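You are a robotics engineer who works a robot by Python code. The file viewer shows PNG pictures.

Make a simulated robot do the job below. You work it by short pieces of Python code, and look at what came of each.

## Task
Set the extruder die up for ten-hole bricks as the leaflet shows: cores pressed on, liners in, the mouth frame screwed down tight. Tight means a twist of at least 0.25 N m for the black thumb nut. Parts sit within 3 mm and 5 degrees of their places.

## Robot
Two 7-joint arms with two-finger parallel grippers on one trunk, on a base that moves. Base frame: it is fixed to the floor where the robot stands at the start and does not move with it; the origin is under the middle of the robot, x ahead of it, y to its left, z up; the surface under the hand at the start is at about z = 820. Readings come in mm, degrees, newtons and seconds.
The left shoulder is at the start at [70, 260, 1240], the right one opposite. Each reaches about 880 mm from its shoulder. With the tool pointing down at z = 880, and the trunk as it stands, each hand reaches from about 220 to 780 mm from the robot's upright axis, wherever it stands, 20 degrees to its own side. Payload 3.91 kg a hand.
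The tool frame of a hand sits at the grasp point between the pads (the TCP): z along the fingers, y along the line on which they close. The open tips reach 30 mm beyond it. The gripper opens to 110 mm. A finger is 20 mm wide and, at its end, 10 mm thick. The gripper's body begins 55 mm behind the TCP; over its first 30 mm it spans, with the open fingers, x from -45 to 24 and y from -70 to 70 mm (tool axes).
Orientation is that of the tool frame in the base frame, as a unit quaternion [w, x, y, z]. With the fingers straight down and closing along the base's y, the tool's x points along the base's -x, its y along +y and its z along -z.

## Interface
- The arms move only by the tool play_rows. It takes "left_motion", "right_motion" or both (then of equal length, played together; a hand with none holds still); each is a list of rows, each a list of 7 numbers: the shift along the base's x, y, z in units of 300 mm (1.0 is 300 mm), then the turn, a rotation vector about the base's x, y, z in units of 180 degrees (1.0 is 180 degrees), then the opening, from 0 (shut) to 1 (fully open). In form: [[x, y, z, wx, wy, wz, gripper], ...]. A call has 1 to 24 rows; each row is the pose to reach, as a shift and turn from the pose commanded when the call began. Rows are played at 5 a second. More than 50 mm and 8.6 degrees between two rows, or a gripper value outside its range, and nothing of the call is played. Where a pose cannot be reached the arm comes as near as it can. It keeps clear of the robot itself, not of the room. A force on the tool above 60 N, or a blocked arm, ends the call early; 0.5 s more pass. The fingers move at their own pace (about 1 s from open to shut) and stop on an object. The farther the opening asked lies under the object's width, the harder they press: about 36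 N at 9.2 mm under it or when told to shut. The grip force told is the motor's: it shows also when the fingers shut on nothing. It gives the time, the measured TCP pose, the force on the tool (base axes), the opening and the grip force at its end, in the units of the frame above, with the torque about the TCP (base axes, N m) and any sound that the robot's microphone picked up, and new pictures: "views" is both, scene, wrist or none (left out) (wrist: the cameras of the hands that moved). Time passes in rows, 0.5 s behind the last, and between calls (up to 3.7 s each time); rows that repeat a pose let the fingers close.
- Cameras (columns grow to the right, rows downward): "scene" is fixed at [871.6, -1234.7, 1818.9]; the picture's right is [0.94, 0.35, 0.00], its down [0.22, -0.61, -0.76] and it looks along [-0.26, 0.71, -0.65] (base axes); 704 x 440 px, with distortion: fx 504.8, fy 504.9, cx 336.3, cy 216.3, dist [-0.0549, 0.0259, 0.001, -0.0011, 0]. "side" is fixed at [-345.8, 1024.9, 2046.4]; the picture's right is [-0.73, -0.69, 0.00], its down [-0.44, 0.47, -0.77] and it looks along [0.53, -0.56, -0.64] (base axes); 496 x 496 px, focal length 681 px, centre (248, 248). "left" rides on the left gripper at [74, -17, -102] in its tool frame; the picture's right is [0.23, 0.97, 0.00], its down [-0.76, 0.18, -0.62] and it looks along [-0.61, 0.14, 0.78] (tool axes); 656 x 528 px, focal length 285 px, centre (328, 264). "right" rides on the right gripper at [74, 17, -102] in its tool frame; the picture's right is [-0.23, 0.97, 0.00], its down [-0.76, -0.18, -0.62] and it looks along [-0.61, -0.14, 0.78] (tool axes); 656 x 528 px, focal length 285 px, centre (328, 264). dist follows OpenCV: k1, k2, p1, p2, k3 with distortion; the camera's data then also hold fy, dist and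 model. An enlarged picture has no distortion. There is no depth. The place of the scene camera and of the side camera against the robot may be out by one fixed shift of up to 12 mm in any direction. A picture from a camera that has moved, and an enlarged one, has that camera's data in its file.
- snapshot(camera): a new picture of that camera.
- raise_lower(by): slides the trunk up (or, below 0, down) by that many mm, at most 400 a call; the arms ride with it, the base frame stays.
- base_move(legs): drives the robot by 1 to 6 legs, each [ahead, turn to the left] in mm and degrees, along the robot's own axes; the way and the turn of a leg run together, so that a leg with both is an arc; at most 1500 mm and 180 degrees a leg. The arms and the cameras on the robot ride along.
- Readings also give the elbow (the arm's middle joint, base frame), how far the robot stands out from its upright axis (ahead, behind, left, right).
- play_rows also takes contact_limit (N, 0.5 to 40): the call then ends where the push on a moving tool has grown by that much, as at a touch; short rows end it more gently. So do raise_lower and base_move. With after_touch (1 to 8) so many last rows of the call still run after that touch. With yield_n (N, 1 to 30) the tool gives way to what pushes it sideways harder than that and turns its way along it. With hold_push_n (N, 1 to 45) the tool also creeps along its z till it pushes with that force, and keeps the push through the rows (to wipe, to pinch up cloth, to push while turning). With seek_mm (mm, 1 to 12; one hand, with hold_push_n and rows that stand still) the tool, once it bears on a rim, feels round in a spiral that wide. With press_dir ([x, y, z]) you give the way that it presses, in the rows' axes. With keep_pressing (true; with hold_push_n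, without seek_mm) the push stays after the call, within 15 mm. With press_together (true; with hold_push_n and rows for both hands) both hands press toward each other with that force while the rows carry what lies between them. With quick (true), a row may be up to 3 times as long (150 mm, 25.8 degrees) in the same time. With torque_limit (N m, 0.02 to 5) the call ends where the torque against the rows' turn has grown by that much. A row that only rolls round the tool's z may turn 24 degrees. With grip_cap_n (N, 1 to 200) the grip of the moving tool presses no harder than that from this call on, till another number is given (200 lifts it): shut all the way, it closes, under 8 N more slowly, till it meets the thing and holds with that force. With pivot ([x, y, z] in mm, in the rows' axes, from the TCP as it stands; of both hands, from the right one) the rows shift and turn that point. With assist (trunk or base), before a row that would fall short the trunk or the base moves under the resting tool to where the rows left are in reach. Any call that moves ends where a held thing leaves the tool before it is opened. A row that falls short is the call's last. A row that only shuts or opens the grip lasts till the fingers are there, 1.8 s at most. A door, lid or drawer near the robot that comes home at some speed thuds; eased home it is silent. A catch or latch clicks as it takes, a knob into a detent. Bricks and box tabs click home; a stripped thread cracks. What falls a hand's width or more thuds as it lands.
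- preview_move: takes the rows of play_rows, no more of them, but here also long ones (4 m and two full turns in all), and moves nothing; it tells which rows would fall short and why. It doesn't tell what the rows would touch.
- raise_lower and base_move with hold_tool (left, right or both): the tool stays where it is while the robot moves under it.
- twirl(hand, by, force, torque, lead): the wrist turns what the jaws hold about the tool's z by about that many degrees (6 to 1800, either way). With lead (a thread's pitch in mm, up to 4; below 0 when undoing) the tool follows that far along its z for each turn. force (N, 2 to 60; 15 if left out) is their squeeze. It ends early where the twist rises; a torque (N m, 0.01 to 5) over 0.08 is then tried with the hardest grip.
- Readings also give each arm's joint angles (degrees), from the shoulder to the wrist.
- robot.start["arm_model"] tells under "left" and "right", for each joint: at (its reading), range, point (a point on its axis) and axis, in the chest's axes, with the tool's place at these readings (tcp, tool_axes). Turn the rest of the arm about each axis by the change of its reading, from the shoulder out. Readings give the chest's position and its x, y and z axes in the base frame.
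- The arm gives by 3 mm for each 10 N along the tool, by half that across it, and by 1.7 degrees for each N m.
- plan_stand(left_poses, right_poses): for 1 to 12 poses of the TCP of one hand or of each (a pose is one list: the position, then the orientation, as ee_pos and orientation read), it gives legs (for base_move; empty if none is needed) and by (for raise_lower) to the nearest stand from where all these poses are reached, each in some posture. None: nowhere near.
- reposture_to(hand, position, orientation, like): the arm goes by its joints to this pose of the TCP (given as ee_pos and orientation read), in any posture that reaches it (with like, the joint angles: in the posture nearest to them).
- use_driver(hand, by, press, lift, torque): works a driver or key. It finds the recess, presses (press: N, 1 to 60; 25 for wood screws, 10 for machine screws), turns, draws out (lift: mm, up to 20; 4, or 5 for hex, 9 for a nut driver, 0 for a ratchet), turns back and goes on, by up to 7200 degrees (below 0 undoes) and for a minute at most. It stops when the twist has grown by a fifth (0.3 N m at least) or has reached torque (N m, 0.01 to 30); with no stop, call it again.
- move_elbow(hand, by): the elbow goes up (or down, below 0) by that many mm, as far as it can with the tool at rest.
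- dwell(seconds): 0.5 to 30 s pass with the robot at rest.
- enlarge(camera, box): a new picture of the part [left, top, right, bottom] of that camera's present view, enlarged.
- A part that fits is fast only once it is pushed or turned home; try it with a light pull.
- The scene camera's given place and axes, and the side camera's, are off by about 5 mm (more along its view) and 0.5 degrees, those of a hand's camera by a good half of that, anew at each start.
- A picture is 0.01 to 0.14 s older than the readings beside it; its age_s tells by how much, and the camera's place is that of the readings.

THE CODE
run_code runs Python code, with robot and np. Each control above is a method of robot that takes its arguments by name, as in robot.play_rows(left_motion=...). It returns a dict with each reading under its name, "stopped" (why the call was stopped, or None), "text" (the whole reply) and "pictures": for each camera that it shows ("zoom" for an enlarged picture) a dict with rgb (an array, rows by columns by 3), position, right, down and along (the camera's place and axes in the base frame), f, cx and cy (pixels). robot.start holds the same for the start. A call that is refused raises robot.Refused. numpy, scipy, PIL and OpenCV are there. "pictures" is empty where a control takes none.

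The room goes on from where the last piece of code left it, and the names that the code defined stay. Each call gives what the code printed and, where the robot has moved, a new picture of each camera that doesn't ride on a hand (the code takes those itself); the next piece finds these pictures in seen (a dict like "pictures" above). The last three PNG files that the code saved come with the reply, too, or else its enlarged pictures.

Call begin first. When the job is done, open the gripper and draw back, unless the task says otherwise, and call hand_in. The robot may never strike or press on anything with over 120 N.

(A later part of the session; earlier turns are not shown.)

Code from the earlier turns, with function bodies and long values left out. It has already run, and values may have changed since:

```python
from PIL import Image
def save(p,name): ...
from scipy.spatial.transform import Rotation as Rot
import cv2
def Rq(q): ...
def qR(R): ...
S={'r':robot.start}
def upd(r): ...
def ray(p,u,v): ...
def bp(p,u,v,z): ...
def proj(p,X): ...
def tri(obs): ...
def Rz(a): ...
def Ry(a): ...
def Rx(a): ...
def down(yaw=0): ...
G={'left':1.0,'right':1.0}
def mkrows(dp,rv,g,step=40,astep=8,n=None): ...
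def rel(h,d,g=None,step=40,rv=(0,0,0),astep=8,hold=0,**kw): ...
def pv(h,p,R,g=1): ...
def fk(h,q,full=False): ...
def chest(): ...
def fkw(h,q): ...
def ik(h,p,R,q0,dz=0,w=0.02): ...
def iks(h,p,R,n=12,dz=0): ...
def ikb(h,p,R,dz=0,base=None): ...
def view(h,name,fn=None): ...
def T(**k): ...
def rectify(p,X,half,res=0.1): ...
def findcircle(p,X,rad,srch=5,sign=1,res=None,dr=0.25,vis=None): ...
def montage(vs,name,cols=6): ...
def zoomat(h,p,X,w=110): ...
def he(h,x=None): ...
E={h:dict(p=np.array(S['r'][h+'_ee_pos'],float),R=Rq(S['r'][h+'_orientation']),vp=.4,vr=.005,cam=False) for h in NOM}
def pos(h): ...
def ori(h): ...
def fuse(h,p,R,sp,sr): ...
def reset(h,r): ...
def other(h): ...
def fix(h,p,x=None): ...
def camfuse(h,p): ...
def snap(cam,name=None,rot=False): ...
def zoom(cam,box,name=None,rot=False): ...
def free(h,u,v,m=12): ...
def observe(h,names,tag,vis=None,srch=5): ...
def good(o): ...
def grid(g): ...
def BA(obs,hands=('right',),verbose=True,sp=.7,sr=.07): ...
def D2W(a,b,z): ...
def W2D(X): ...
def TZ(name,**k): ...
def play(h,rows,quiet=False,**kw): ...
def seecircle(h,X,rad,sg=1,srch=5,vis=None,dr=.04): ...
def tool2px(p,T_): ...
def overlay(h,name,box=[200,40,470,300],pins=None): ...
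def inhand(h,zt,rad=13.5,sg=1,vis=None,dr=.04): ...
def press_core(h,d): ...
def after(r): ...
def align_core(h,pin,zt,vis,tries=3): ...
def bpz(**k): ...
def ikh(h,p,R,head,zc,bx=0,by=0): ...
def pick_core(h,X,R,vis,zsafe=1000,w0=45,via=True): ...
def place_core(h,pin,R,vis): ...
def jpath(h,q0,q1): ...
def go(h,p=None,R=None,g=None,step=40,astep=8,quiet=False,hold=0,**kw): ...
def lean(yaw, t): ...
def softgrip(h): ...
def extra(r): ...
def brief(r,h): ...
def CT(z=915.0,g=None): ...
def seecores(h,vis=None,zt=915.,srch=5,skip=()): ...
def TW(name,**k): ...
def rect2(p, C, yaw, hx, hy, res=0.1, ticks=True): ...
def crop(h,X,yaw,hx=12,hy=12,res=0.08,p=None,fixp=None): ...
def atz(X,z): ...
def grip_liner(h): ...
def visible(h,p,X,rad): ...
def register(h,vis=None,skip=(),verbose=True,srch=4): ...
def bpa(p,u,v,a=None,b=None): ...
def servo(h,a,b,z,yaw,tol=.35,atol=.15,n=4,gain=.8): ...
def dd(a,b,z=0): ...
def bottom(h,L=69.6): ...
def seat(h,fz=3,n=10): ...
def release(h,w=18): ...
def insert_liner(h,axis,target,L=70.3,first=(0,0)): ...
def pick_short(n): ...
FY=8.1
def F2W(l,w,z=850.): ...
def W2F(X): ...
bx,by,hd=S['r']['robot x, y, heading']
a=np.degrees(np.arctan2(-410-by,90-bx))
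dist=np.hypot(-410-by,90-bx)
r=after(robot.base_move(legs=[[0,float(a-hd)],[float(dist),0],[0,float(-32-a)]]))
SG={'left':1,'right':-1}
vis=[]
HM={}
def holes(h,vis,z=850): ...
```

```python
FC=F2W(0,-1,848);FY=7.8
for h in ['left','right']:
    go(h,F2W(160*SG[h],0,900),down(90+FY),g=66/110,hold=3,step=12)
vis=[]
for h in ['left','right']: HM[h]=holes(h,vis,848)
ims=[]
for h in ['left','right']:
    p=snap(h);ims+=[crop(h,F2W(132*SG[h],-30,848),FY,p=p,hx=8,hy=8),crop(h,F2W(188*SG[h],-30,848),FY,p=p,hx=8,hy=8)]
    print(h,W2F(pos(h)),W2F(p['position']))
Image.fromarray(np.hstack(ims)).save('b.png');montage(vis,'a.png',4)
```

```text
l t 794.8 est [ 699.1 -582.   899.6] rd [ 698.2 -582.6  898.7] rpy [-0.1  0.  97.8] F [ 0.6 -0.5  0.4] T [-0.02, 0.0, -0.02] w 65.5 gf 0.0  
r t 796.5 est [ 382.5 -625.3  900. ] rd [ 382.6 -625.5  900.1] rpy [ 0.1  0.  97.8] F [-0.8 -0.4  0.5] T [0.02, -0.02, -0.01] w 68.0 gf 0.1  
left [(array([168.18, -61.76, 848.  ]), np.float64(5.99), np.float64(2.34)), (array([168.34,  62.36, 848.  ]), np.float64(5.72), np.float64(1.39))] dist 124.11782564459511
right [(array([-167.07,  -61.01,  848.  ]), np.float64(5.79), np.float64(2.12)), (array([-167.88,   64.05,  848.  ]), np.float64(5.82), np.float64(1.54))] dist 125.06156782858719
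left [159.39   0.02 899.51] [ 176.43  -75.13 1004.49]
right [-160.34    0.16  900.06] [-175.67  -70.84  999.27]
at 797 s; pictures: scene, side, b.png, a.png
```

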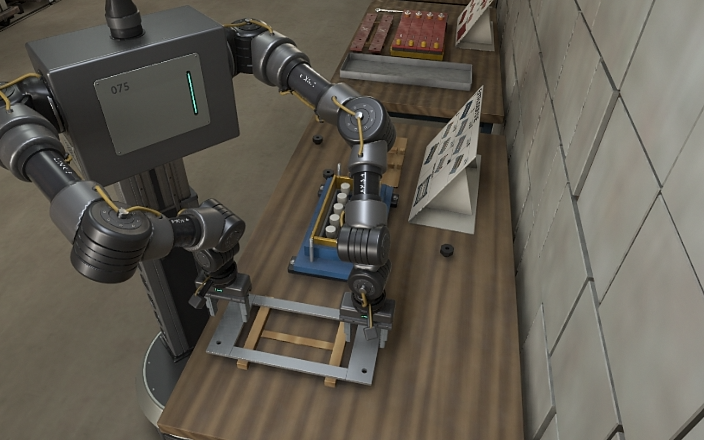

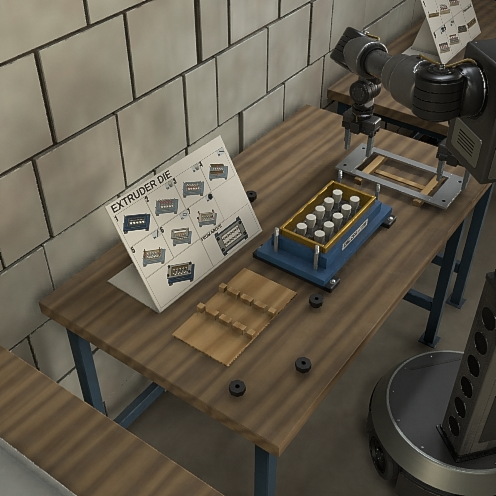

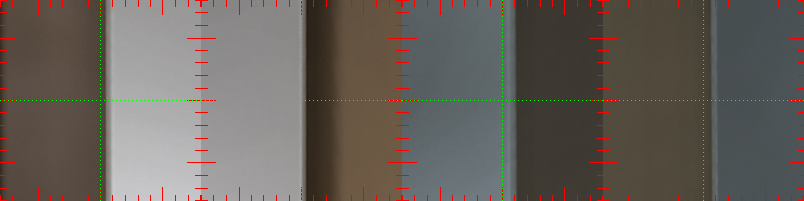

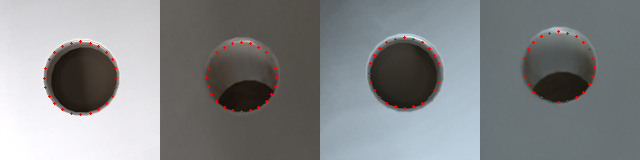

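```python
def play2(rl,rr,quiet=False,**kw):
    f=lambda rows:[[float(x) for x in row] for row in rows]
    r=upd(robot.play_rows(left_motion=f(rl),right_motion=f(rr),**kw))
    for h,rows in (('left',rl),('right',rr)):
        G[h]=float(rows[-1][6]);e=E[h];row=np.array(rows[-1],float)
        if r['stopped'] or 'out of reach' in r['text']: reset(h,r)
        else:
            d=row[:3]*300;w=row[3:6]*180;e['p']=e['p']+d;e['R']=Rot.from_rotvec(np.radians(w))*e['R'];mv=np.linalg.norm(d)+np.linalg.norm(w)
            if mv>0.5:
                e['vp']+=0.02+min(.7,(0.004*np.linalg.norm(d))**2+(0.008*np.linalg.norm(w))**2);e['vr']+=2e-4+min(.008,(0.0005*mv)**2);e['cam']=False
                fuse(h,np.array(r[h+'_ee_pos']),Rq(r[h+'_orientation']),.65,.08)
        if not quiet or r['stopped'] or extra(r): brief(r,h)
    if 'out of reach' in r['text']: raise RuntimeError('short')
    return r
def grip2(w,hold=2,**kw):
    rows=[[0,0,0,0,0,0,w/110]]*(hold+1);return play2(rows,rows,**kw)
r=go('left',F2W(160.4,.3,866.3),down(90+FY),g=66/110,hold=2,step=8,contact_limit=4);assert not r['stopped']
r=go('right',F2W(-159.3,1,867.3),down(90+FY),hold=2,step=8,contact_limit=4);assert not r['stopped']
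grip2(61,grip_cap_n=10);grip2(57,grip_cap_n=10);grip2(52,3,grip_cap_n=12)
snap('left','a.png');snap('right','b.png');zoom('scene',[195,270,405,400],'c.png')
```

```text
l t 798.5 est [ 699.8 -581.8  865.8] rd [ 699.5 -582.9  864.4] rpy [-0.1  0.  97.8] F [-0.3  0.2  0.4] T [-0.01, 0.03, 0.04] w 65.5 gf 0.1  
r t 800.4 est [ 383.3 -624.4  866.8] rd [ 383.9 -625.3  865.3] rpy [-0.1 -0.  97.8] F [ 1.1  0.1 -1.2] T [-0.02, -0.01, 0.02] w 66.2 gf 0.0  
l t 801.9 est [ 699.8 -581.8  865.8] rd [ 700.  -582.9  864. ] rpy [-0.1  0.  97.8] F [ 0.5 -0.6 -0.3] T [0.01, -0.03, -0.02] w 63.4 gf 0.0  
r t 801.9 est [ 383.3 -624.4  866.8] rd [ 383.1 -626.5  866.5] rpy [-0.1 -0.  97.8] F [ 0.1  0.7 -0.3] T [0.02, 0.0, 0.03] w 60.8 gf 0.1  
l t 803.3 est [ 699.8 -581.8  865.8] rd [ 699.3 -582.5  864.4] rpy [-0.1  0.  97.8] F [-0.6  0.1 -0.2] T [0.0, 0.03, 0.03] w 56.9 gf 0.1  
r t 803.3 est [ 383.3 -624.4  866.8] rd [ 382.5 -625.6  866.8] rpy [-0.1 -0.  97.8] F [0.6 0.2 0.1] T [-0.01, 0.01, 0.01] w 58.1 gf 0.0  
l t 804.5 est [ 699.8 -581.8  865.8] rd [ 699.3 -582.6  864.2] rpy [-0.1  0.  97.8] F [-1.3 -0.5  0.8] T [0.05, 0.06, -0.02] w 56.1 gf 11.2  
r t 804.5 est [ 383.3 -624.4  866.8] rd [ 382.5 -625.6  866.8] rpy [-0.1 -0.  97.8] F [2.8 1.  0.4] T [-0.01, 0.04, -0.02] w 55.7 gf 10.8
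at 805 s; pictures: scene, side, a.png, b.png, c.png
```

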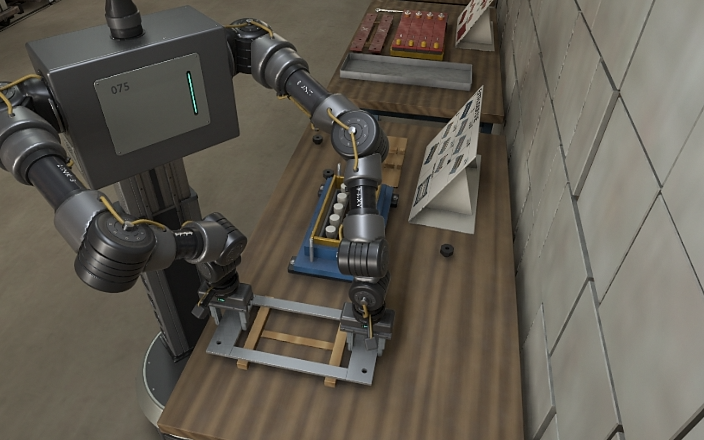

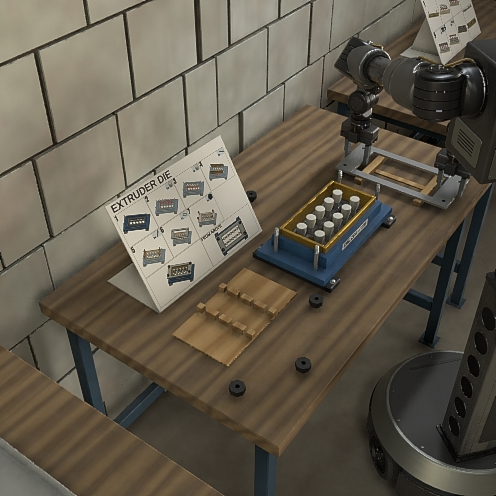

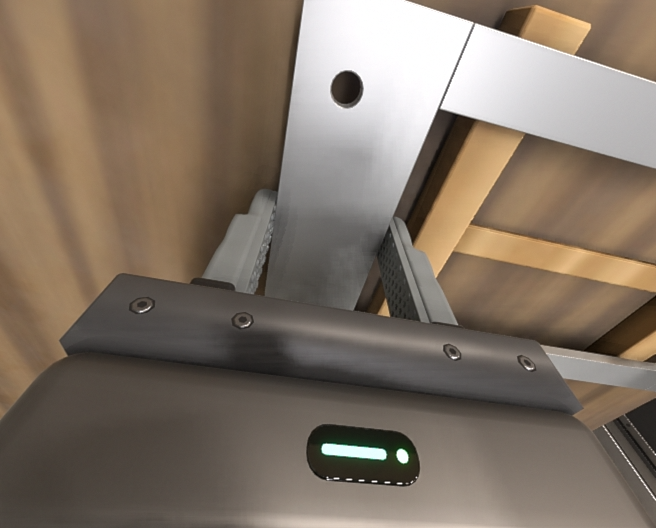

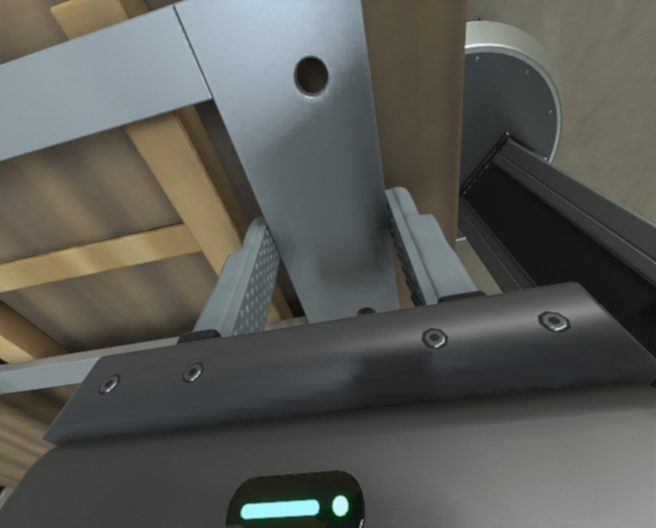

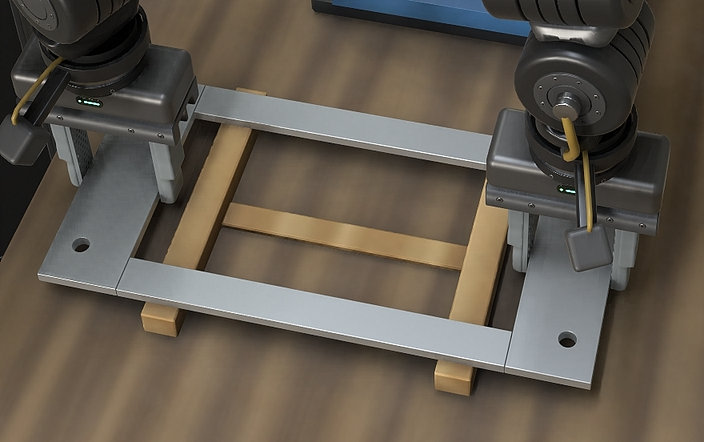

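```python
grip2(48,3,grip_cap_n=22);grip2(44,3,grip_cap_n=200)
def holetool(h,vis=None,zt=18.):
    p=snap(h);X=pos(h)+ori(h).apply([62,-8*SG[h],zt]);z=zoomat(h,p,X,110)
    Y,rr,s=findcircle(z,X,5.85,4,-1,dr=.05,vis=vis);return ori(h).inv().apply(Y-pos(h)),round(rr,2),round(s,2)
vis=[];print([holetool(h,vis) for h in SG])
def move2(d=(0,0,0),yaw=0,step=15,astep=2.5,hold=2,dl=(0,0,0),dr=(0,0,0),**kw):
    d=np.array(d,float);c=(pos('left')+pos('right'))/2
    n=int(max(1,np.ceil(np.linalg.norm(d)/step),np.ceil(abs(yaw)/astep)));assert n+hold<=24,n
    rows={}
    for h,ex in (('left',dl),('right',dr)):
        rows[h]=[]
        for i in list(range(1,n+1))+[n]*hold:
            t_=i/n
            if n>5: t_=0.5*t_+0.5*(3*t_**2-2*t_**3)
            P=c+d*t_+Rz(yaw*t_).apply(pos(h)-c)+np.array(ex)*t_
            rows[h].append(list((P-pos(h))/300)+[0,0,yaw*t_/180,G[h]])
    return play2(rows['left'],rows['right'],**kw)
move2([0,0,10],step=2,hold=4)
print([holetool(h,vis) for h in SG]);montage(vis,'a.png',4);zoom('scene',[195,270,405,400],'c.png')
```

```text
l t 805.7 est [ 700.  -581.8  866. ] rd [ 699.3 -582.6  864.1] rpy [-0.1  0.  97.8] F [-2.   0.3  0.7] T [-0.08, -0.05, 0.01] w 55.7 gf 21.2  
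r t 805.7 est [ 383.  -624.4  867. ] rd [ 382.4 -625.6  866.7] rpy [-0.1 -0.  97.8] F [3.1 0.9 0.2] T [0.04, 0.05, 0.03] w 55.7 gf 21.0  
l t 806.7 est [ 700.  -581.8  866. ] rd [ 699.2 -582.6  864.1] rpy [-0.1  0.  97.8] F [-2.3 -2.   1.3] T [0.24, -0.36, 0.11] w 55.6 gf 35.6  
r t 806.7 est [ 383.  -624.4  867. ] rd [ 382.3 -625.7  866.7] rpy [-0.1 -0.  97.8] F [ 4.   1.9 -0.4] T [-0.2, 0.18, 0.07] w 55.6 gf 36.3  
[(array([62.01, -7.47, 18.  ]), np.float64(5.97), np.float64(2.25)), (array([61.9 ,  7.47, 18.  ]), np.float64(5.74), np.float64(1.94))]
l t 808.6 est [ 701.1 -582.2  872.1] rd [ 701.1 -582.2  872. ] rpy [-0.   0.  97.8] F [ 1.8 -0.1 -3.2] T [0.05, 0.07, 0.0] w 55.6 gf 35.5  
r t 808.6 est [ 383.  -624.7  876.9] rd [ 383.  -625.7  876.5] rpy [-0.1 -0.  97.8] F [-2.4 -0.9 -4. ] T [-0.06, 0.18, 0.01] w 55.6 gf 35.9  
[(array([62.02, -7.46, 18.  ]), np.float64(5.98), np.float64(2.19)), (array([62.35,  7.87, 18.  ]), np.float64(5.34), np.float64(2.12))]
at 809 s; pictures: scene, side, a.png, c.png
```

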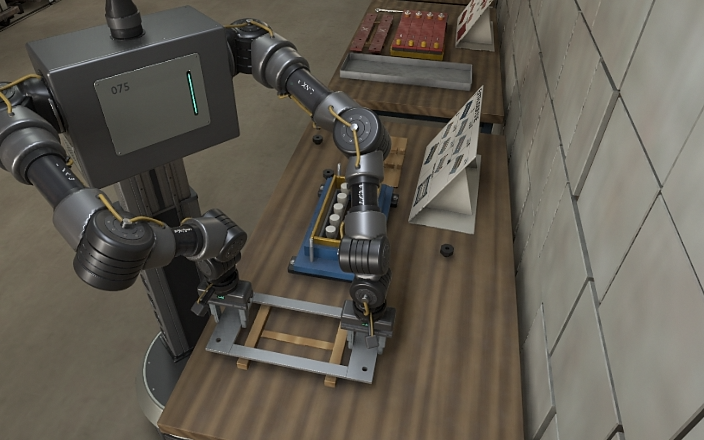

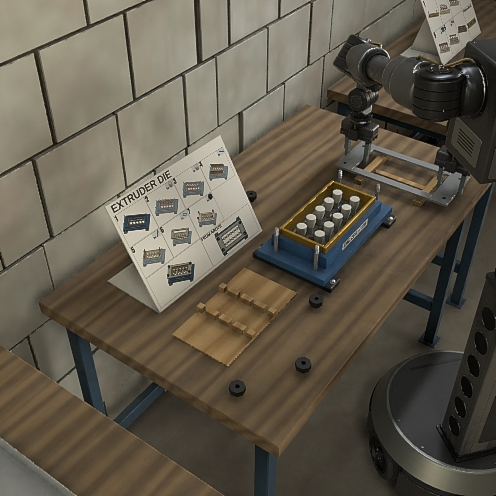

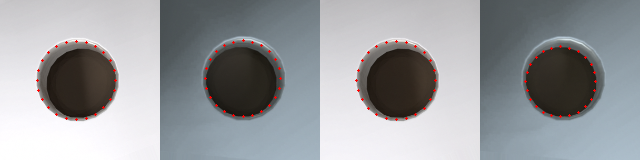

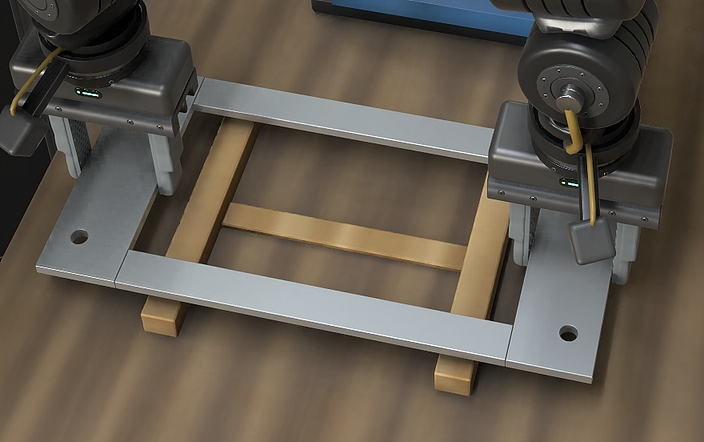

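```python
move2([0,0,145],step=12,dl=(0,0,2))
move2([-15,10,0],yaw=20,astep=2)
print([holetool(h) for h in SG])
r=after(robot.base_move(legs=[[0,50]]))
print([holetool(h) for h in SG]);print(r['left_joint angles'],r['right_joint angles'])
```

```text
l t 811.7 est [ 701.2 -581.8 1020.3] rd [ 701.2 -581.8 1020.8] rpy [-0.1  0.  97.7] F [ 1.8  0.6 -4.6] T [0.08, -0.19, -0.07] w 55.6 gf 35.9  
r t 811.7 est [ 383.1 -625.1 1021.8] rd [ 383.5 -625.5 1021.7] rpy [-0.2 -0.  97.8] F [-1.6 -0.9 -2.8] T [-0.04, 0.01, -0.05] w 55.6 gf 36.0  
l t 814.3 est [ 669.1 -519.3 1020.9] rd [ 669.  -519.9 1021.7] rpy [ -0.3  -0.1 117.7] F [-2.7 -1.2 -6. ] T [0.27, -0.54, 0.07] w 55.6 gf 35.5  
r t 814.3 est [ 385.2 -668.2 1021.8] rd [ 385.2 -668.2 1021.7] rpy [ -0.2  -0.1 117.7] F [ 1.   1.8 -1.6] T [0.11, -0.17, 0.12] w 55.6 gf 35.2  
[(array([62.07, -7.55, 18.  ]), np.float64(6.07), np.float64(2.24)), (array([62.09,  7.59, 18.  ]), np.float64(6.07), np.float64(1.75))]
base [93.1, -421.3, 17.5] chest [88.5, -417.4, 1346.7] stop None []
l t 817.4 est [ 543.9  -44.  1021.9] rd [ 543.9  -44.  1021.9] rpy [ -0.4  -0.4 167.3] F [-0.6 -3.  -5.6] T [0.44, -0.14, 0.05] w 55.6 gf 35.8  
r t 817.4 est [ 471.4 -354.4 1019.5] rd [ 471.4 -354.4 1019.5] rpy [ -0.5  -0.3 167.1] F [ 0.6  3.8 -2.1] T [0.13, 0.02, 0.01] w 55.6 gf 35.2  
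[(array([61.95, -7.48, 18.  ]), np.float64(6.06), np.float64(2.4)), (array([61.94,  7.83, 18.  ]), np.float64(5.99), np.float64(1.63))]
[96.9, 25.4, -115.5, 93.3, -67.8, 4.7, -52.9] [97.5, 4.6, -113.8, 119.3, -65.6, -4.7, 52.5]
at 817 s; pictures: scene, side, 1585_zoom.png, 1588_zoom.png, 1590_zoom.png
```

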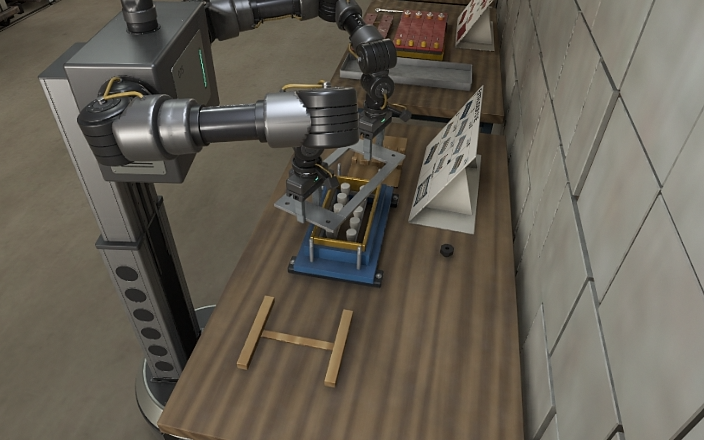

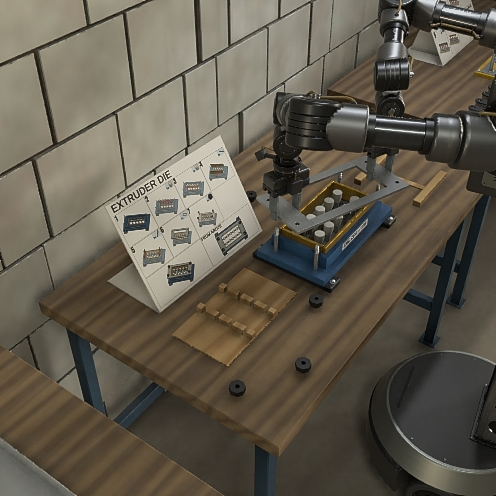

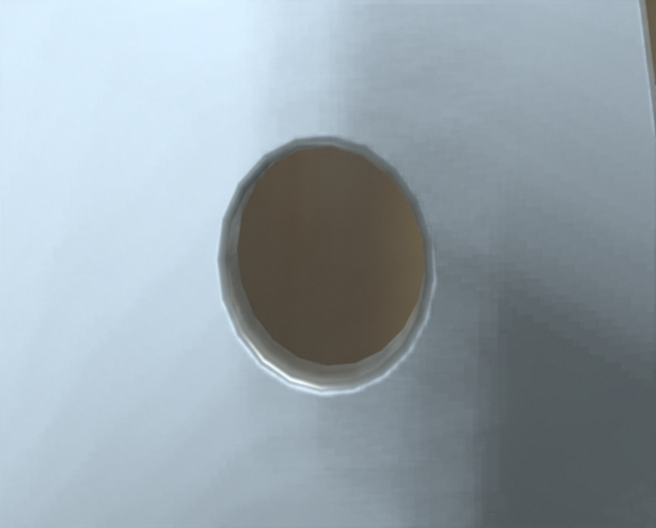

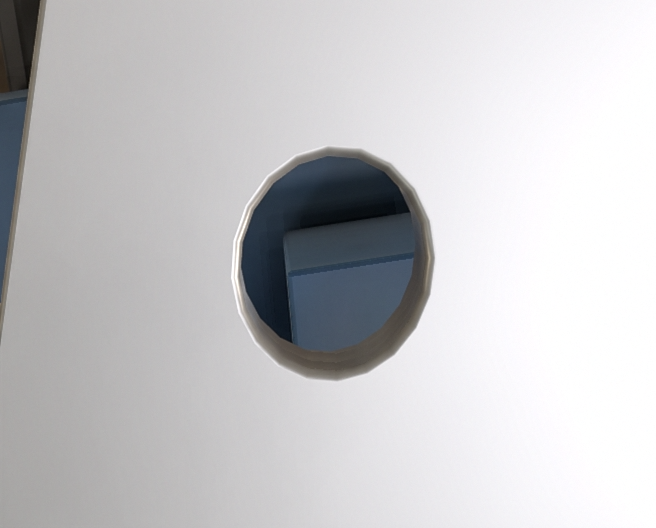

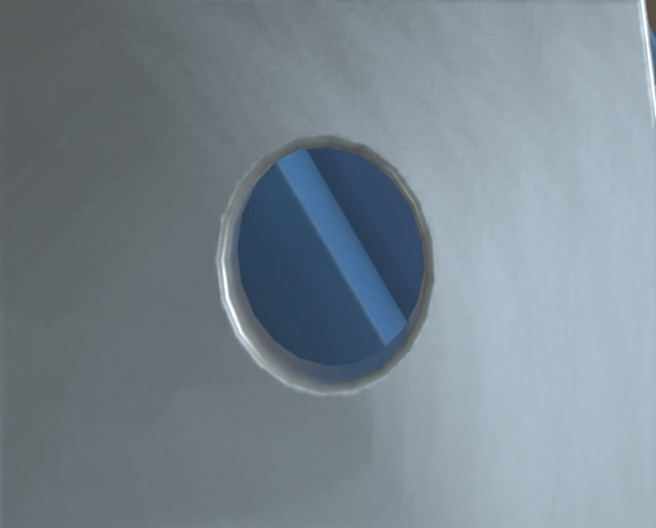

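```python
def fr():
    L_,R_=W2D(pos('left')),W2D(pos('right'));v=L_-R_
    return (L_+R_)/2,np.degrees(np.arctan2(-v[0],v[1])),v[2],np.linalg.norm(v)
print(fr())
c,yw,_,_=fr()
move2(dd(-c[0],-c[1],0),yaw=-yw,astep=2,dl=(0,0,-2),dr=(0,0,1.5));print(fr())
move2([0,0,-30],step=6,hold=3);print(fr())
snap('left','a.png');snap('right','b.png')
```

```text
(array([ -17.69,   16.27, 1021.37]), np.float64(-20.92205789915612), np.float64(1.2442753221006342), np.float64(319.7337146643315))
l t 820.0 est [ 505.2  -54.3 1020.2] rd [ 505.4  -55.1 1020.4] rpy [  -0.3   -0.6 -172. ] F [-0.4  0.7 -1.8] T [-0.15, -0.06, 0.03] w 55.6 gf 35.6  
r t 820.0 est [ 548.9 -371.  1021.4] rd [ 549.  -371.6 1020.6] rpy [  -0.    -0.5 -172. ] F [-0.1 -1.6 -4.8] T [-0.41, -0.04, -0.12] w 55.6 gf 35.9  
(array([   0.06,   -0.6 , 1020.8 ]), np.float64(-0.0019076838011489305), np.float64(-1.2593107786281053), np.float64(319.68418406077933))
l t 821.7 est [505.7 -54.  990.6] rd [506.5 -53.4 991.3] rpy [  -0.4   -0.6 -172. ] F [-0.7 -1.4 -2.9] T [-0.01, -0.07, 0.01] w 55.6 gf 35.2  
r t 821.7 est [ 549.1 -371.2  991.1] rd [ 549.5 -371.6  990.6] rpy [  -0.1   -0.3 -172. ] F [-1.   0.9 -3.2] T [-0.13, 0.03, -0.07] w 55.6 gf 35.1  
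(array([  0.4 ,  -0.59, 990.84]), np.float64(-0.052407860440840615), np.float64(-0.5666363938328232), np.float64(320.18176796747235))
at 822 s; pictures: scene, side, a.png, b.png
```

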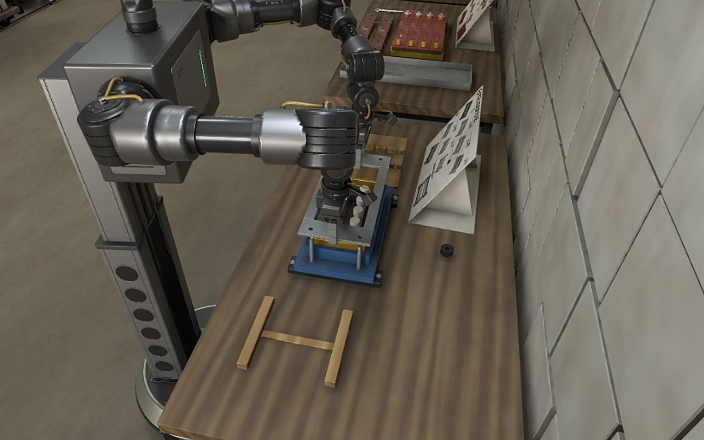

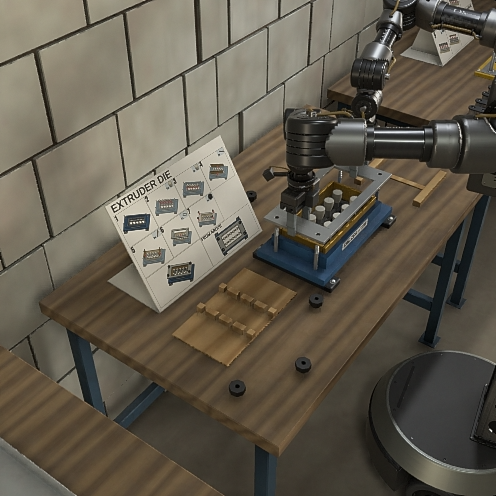

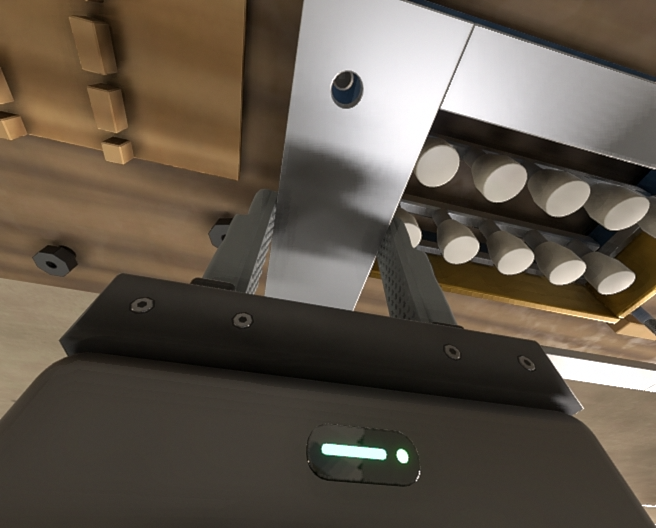

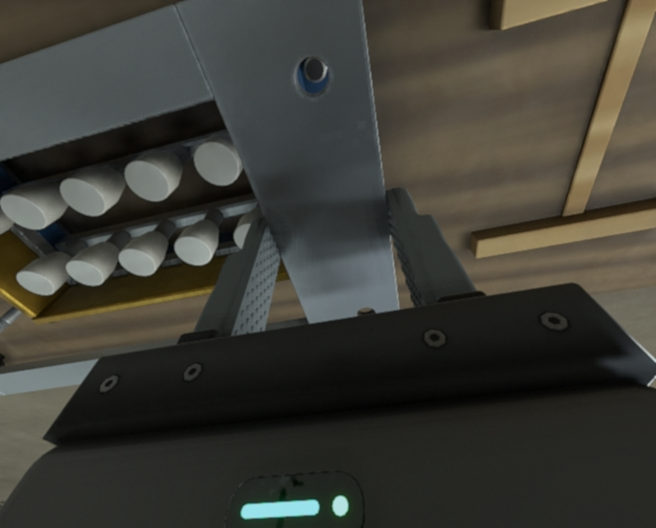

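```python
HT={'left':np.array([62.0,-7.5,16.5]),'right':np.array([62.0,7.55,18.])}
def studerr(vis,zs=936.5):
    out={};ims=[]
    for h in SG:
        p=snap(h);Hc=pos(h)+ori(h).apply(HT[h]);X=np.r_[Hc[:2],zs];z=zoomat(h,p,X,90)
        Y,rr,s=findcircle(z,X,3.6,3,0,dr=.1,vis=vis)
        Hb=Hc-[0,0,8];out[h]=(W2D(Y)-W2D(Hb))[:2]
        print(h,'stud',W2D(Y),round(rr,2),round(s,2),'hole bottom',W2D(Hb),'err',out[h])
        im=z['rgb'].copy()
        for a in np.linspace(0,2*np.pi,24,endpoint=False):
            u,v=proj(z,Hb+5.85*np.array([np.cos(a),np.sin(a),0]));cv2.circle(im,(int(u),int(v)),2,(255,0,0),-1)
            u,v=proj(z,Y+rr*np.array([np.cos(a),np.sin(a),0]));cv2.circle(im,(int(u),int(v)),2,(0,255,0),-1)
        ims.append(im)
    Image.fromarray(np.hstack(ims)).save('a.png');return out
move2([0,0,-21],step=4,hold=3);print(fr())
vis=[];er=studerr(vis)
```

```text
l t 823.6 est [505.6 -53.8 970.2] rd [505.9 -53.5 971. ] rpy [  -0.3   -0.7 -172. ] F [ 0.9 -2.  -2.2] T [-0.02, 0.0, 0.14] w 55.6 gf 36.0  
r t 823.6 est [ 549.4 -371.3  970.8] rd [ 550.9 -372.2  972. ] rpy [  -0.2   -0.3 -172. ] F [-0.1  2.1 -5.4] T [-0.33, 0.01, 0.0] w 55.6 gf 35.6  
(array([  0.55,  -0.55, 970.49]), np.float64(0.0007753664858215352), np.float64(-0.5537422507989049), np.float64(320.55746294190527))
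left stud [ 62.45 167.61 936.5 ] 3.97 2.04 hole bottom [ 62.16 167.57 944.98] err [0.29 0.04]
right stud [  61.31 -167.9   936.5 ] 4.0 1.63 hole bottom [  62.46 -167.91  944.55] err [-1.15  0.01]
at 824 s; pictures: scene, side, a.png
```

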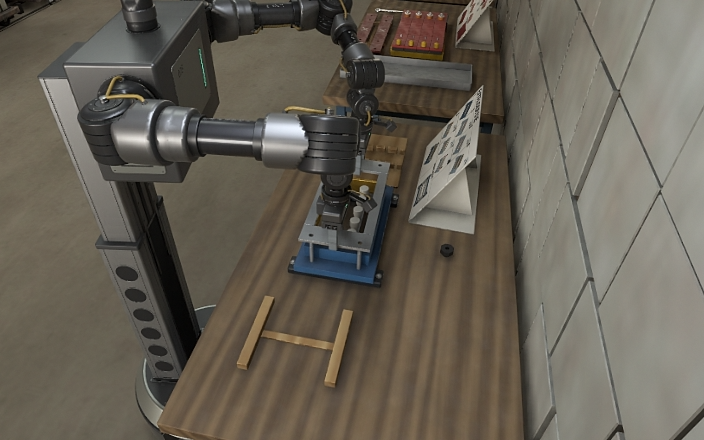

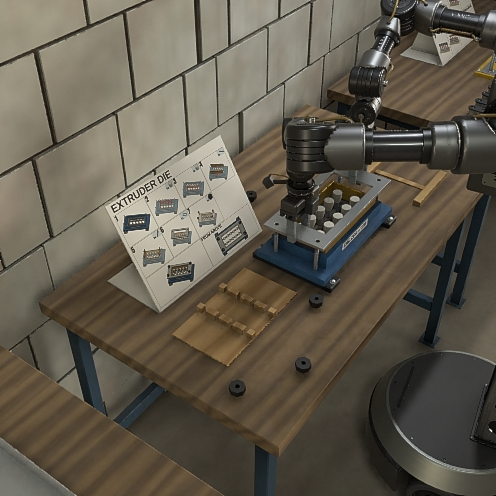

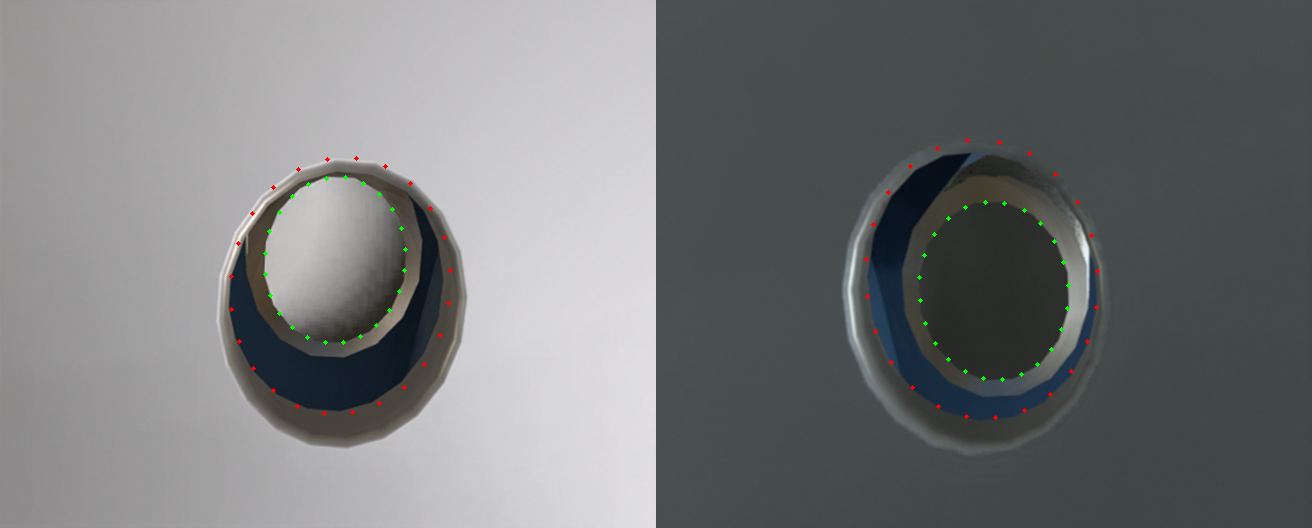

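```python
def corr(er,dz=0):
    ca=(er['left'][0]+er['right'][0])/2;cb=(er['left'][1]+er['right'][1])/2;yw=-np.degrees((er['left'][0]-er['right'][0])/336)
    return move2(dd(ca,cb+62*np.radians(-yw),dz),yaw=yw,step=1.5,hold=3)
corr(er,-4);vis=[];er=studerr(vis)
```

```text
l t 825.7 est [505.6 -53.5 966.3] rd [505.4 -54.2 967. ] rpy [  -0.2   -0.7 -172.3] F [-1.8 -0.5 -2.5] T [-0.22, -0.11, -0.06] w 55.6 gf 35.5  
r t 825.7 est [ 548.1 -371.   967.1] rd [ 547.6 -371.1  967.8] rpy [  -0.1   -0.2 -172.2] F [-0.3  0.4 -5.3] T [-0.28, 0.04, -0.1] w 55.6 gf 35.6  
left stud [ 62.5  168.18 936.5 ] 3.96 2.5 hole bottom [ 62.14 167.62 941.07] err [0.36 0.57]
right stud [  61.47 -167.3   936.5 ] 4.02 1.32 hole bottom [  61.19 -167.86  941.08] err [0.28 0.57]
at 826 s; pictures: scene, side, a.png
```

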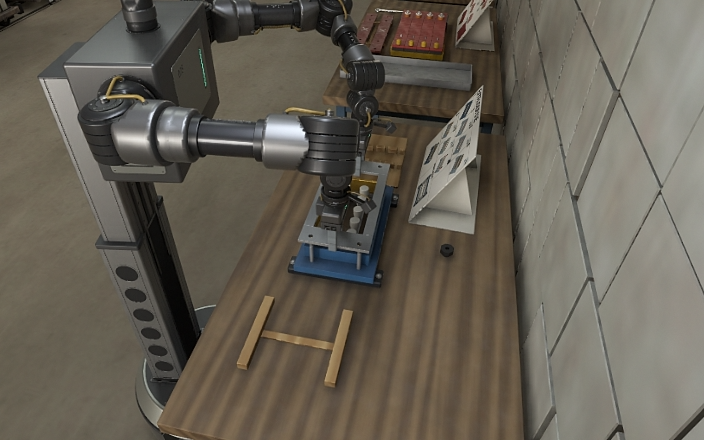

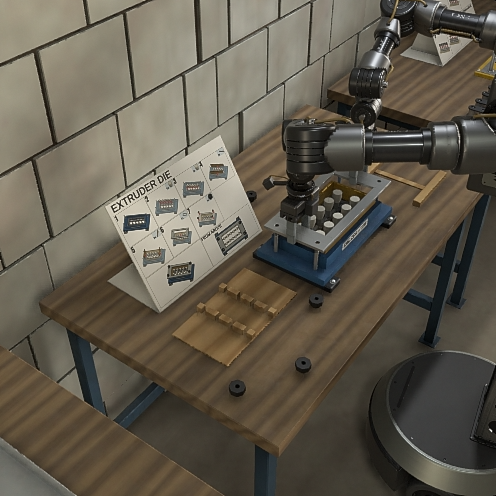

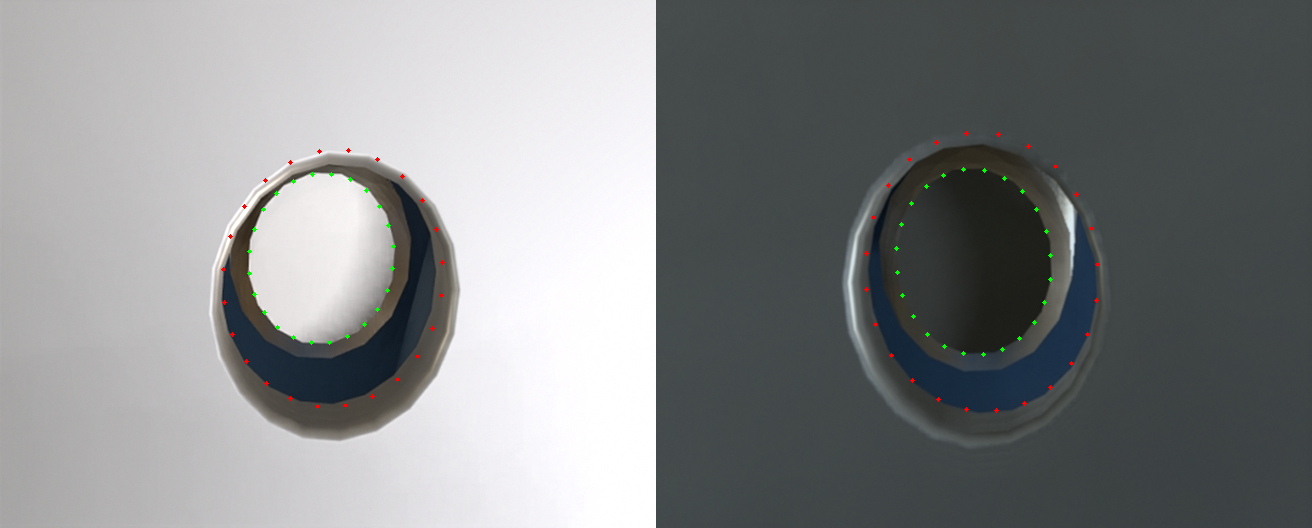

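```python
r=move2(dd(.25,.4,-14),step=1,hold=2,contact_limit=5)
vis=[];er=studerr(vis);zoom('scene',[270,140,410,290],'b.png')
```

```text
l t 829.2 est [505.8 -53.2 952.2] rd [506.9 -54.1 951.9] rpy [  -0.2   -0.7 -172.2] F [-1.1 -0.9 -2. ] T [-0.12, 0.03, -0.06] w 55.6 gf 36.0  
r t 829.2 est [ 548.6 -370.8  953.3] rd [ 549.8 -371.9  953. ] rpy [  -0.1   -0.2 -172.2] F [ 0.7  0.2 -4.7] T [-0.25, -0.08, -0.18] w 55.6 gf 35.4  
left stud [ 61.87 168.73 936.5 ] 4.01 2.23 hole bottom [ 62.67 167.89 926.92] err [-0.8   0.84]
right stud [  62.28 -167.07  936.5 ] 5.29 1.82 hole bottom [  61.55 -167.75  927.11] err [0.73 0.69]
at 829 s; pictures: scene, side, a.png, b.png
```

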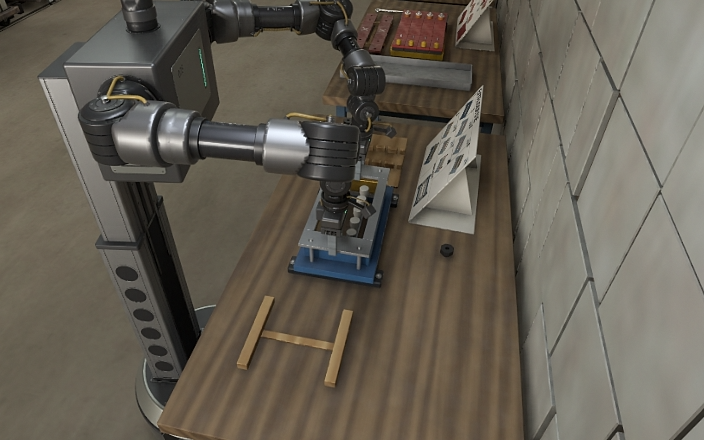

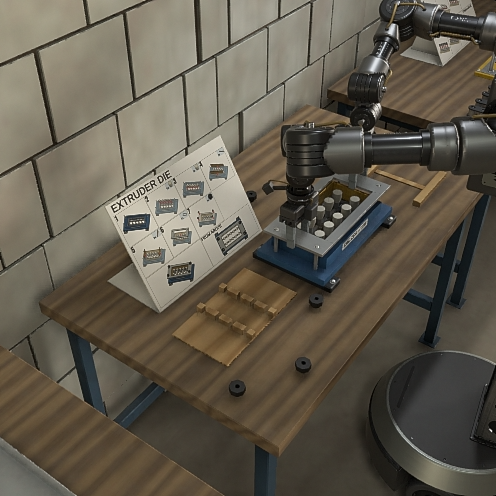

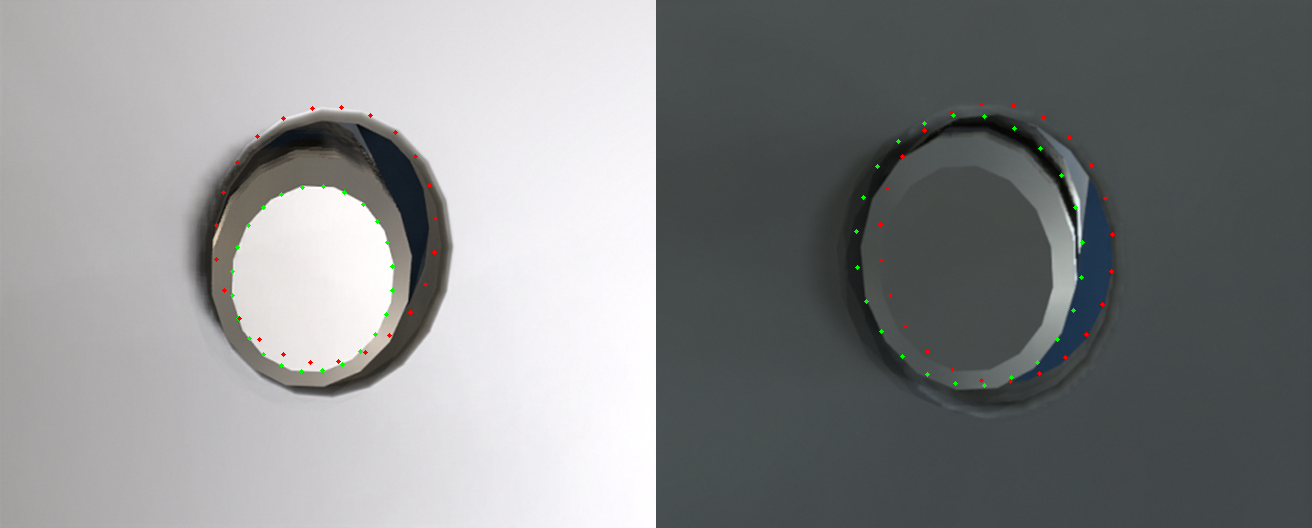

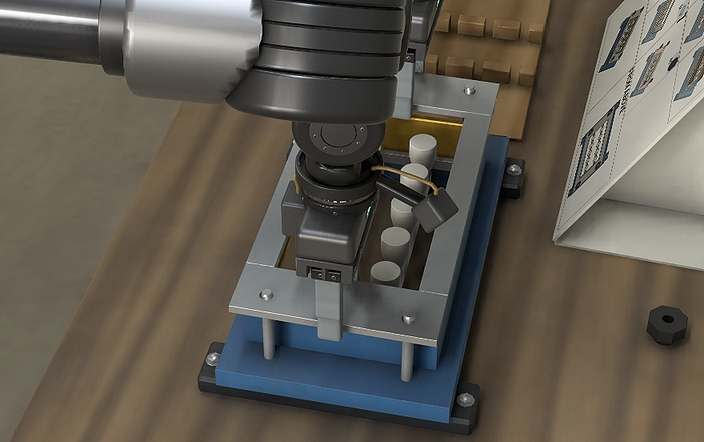

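```python
corr({k:v*.8 for k,v in er.items()},-4)
r=move2([0,0,-5],step=1,hold=2,contact_limit=5)
for i in range(7):
    fl,fr_=r['left_contact_force'][2],r['right_contact_force'][2]
    if fl>2 and fr_>2: break
    r=move2([0,0,0],dl=(0,0,-1.3*(fl<=2)),dr=(0,0,-1.3*(fr_<=2)),hold=3)
zoom('scene',[270,140,410,290],'b.png');vis=[];er=studerr(vis)
```

```text
l t 830.5 est [505.3 -52.9 947.8] rd [505.9 -53.7 945.9] rpy [  -0.1   -0.7 -172. ] F [ 0.6 -0.7 -1.4] T [-0.22, -0.03, 0.04] w 55.6 gf 36.1  
r t 830.5 est [ 549.2 -370.4  949.4] rd [ 550.6 -370.7  949.7] rpy [  -0.1   -0.2 -172. ] F [-0.7  0.6 -5.5] T [-0.3, -0.05, -0.06] w 55.6 gf 35.8  
l t 832.1 est [505.5 -53.1 942.6] rd [506.2 -53.7 941.8] rpy [  -0.1   -0.7 -172. ] F [ 2.  -0.2 -2.6] T [-0.07, 0.2, 0.14] w 55.6 gf 35.6  
r t 832.1 est [ 549.2 -370.4  944.6] rd [ 548.9 -370.3  945.4] rpy [  -0.2   -0.2 -172. ] F [-0.1  0.7 -4.4] T [-0.32, -0.25, -0.03] w 55.6 gf 35.4  
l t 833.0 est [505.7 -53.2 941.3] rd [506.6 -53.6 941.6] rpy [  -0.1   -0.7 -172. ] F [ 0.1 -1.2 -1.6] T [-0.2, -0.06, 0.02] w 55.6 gf 35.2  
r t 833.0 est [ 549.1 -370.4  943.7] rd [ 548.7 -370.3  945.2] rpy [  -0.2   -0.2 -172. ] F [ 0.9  0.9 -2.9] T [-0.12, -0.15, 0.01] w 55.6 gf 35.2  
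l t 833.9 est [505.7 -53.1 940.2] rd [505.6 -52.9 941. ] rpy [  -0.1   -0.7 -172. ] F [-0.6 -0.7 -0.6] T [-0.03, -0.28, 0.0] w 55.6 gf 35.6  
r t 833.9 est [ 549.  -370.5  942.7] rd [ 548.5 -371.   944. ] rpy [  -0.3    0.3 -172.1] F [-0.3  0.4  0.8] T [-0.37, -0.26, -0.06] w 55.6 gf 35.9  
l t 834.8 est [505.7 -53.1 939.3] rd [505.7 -52.8 940.6] rpy [  -0.1   -0.2 -172.2] F [-0.4 -2.6  2.4] T [-0.03, -0.35, -0.01] w 55.6 gf 36.1  
r t 834.8 est [ 548.8 -370.6  941.8] rd [ 548.3 -371.   943.6] rpy [  -0.4    0.4 -172.1] F [1.3 2.  2.7] T [-0.25, -0.4, -0.05] w 55.6 gf 35.5  
left stud [ 62.94 167.96 936.5 ] 3.91 2.34 hole bottom [ 62.47 168.02 914.87] err [ 0.48 -0.06]
right stud [  62.58 -167.53  936.5 ] 3.99 1.28 hole bottom [  62.16 -167.3   916.49] err [ 0.43 -0.23]
at 835 s; pictures: scene, side, b.png, a.png
```

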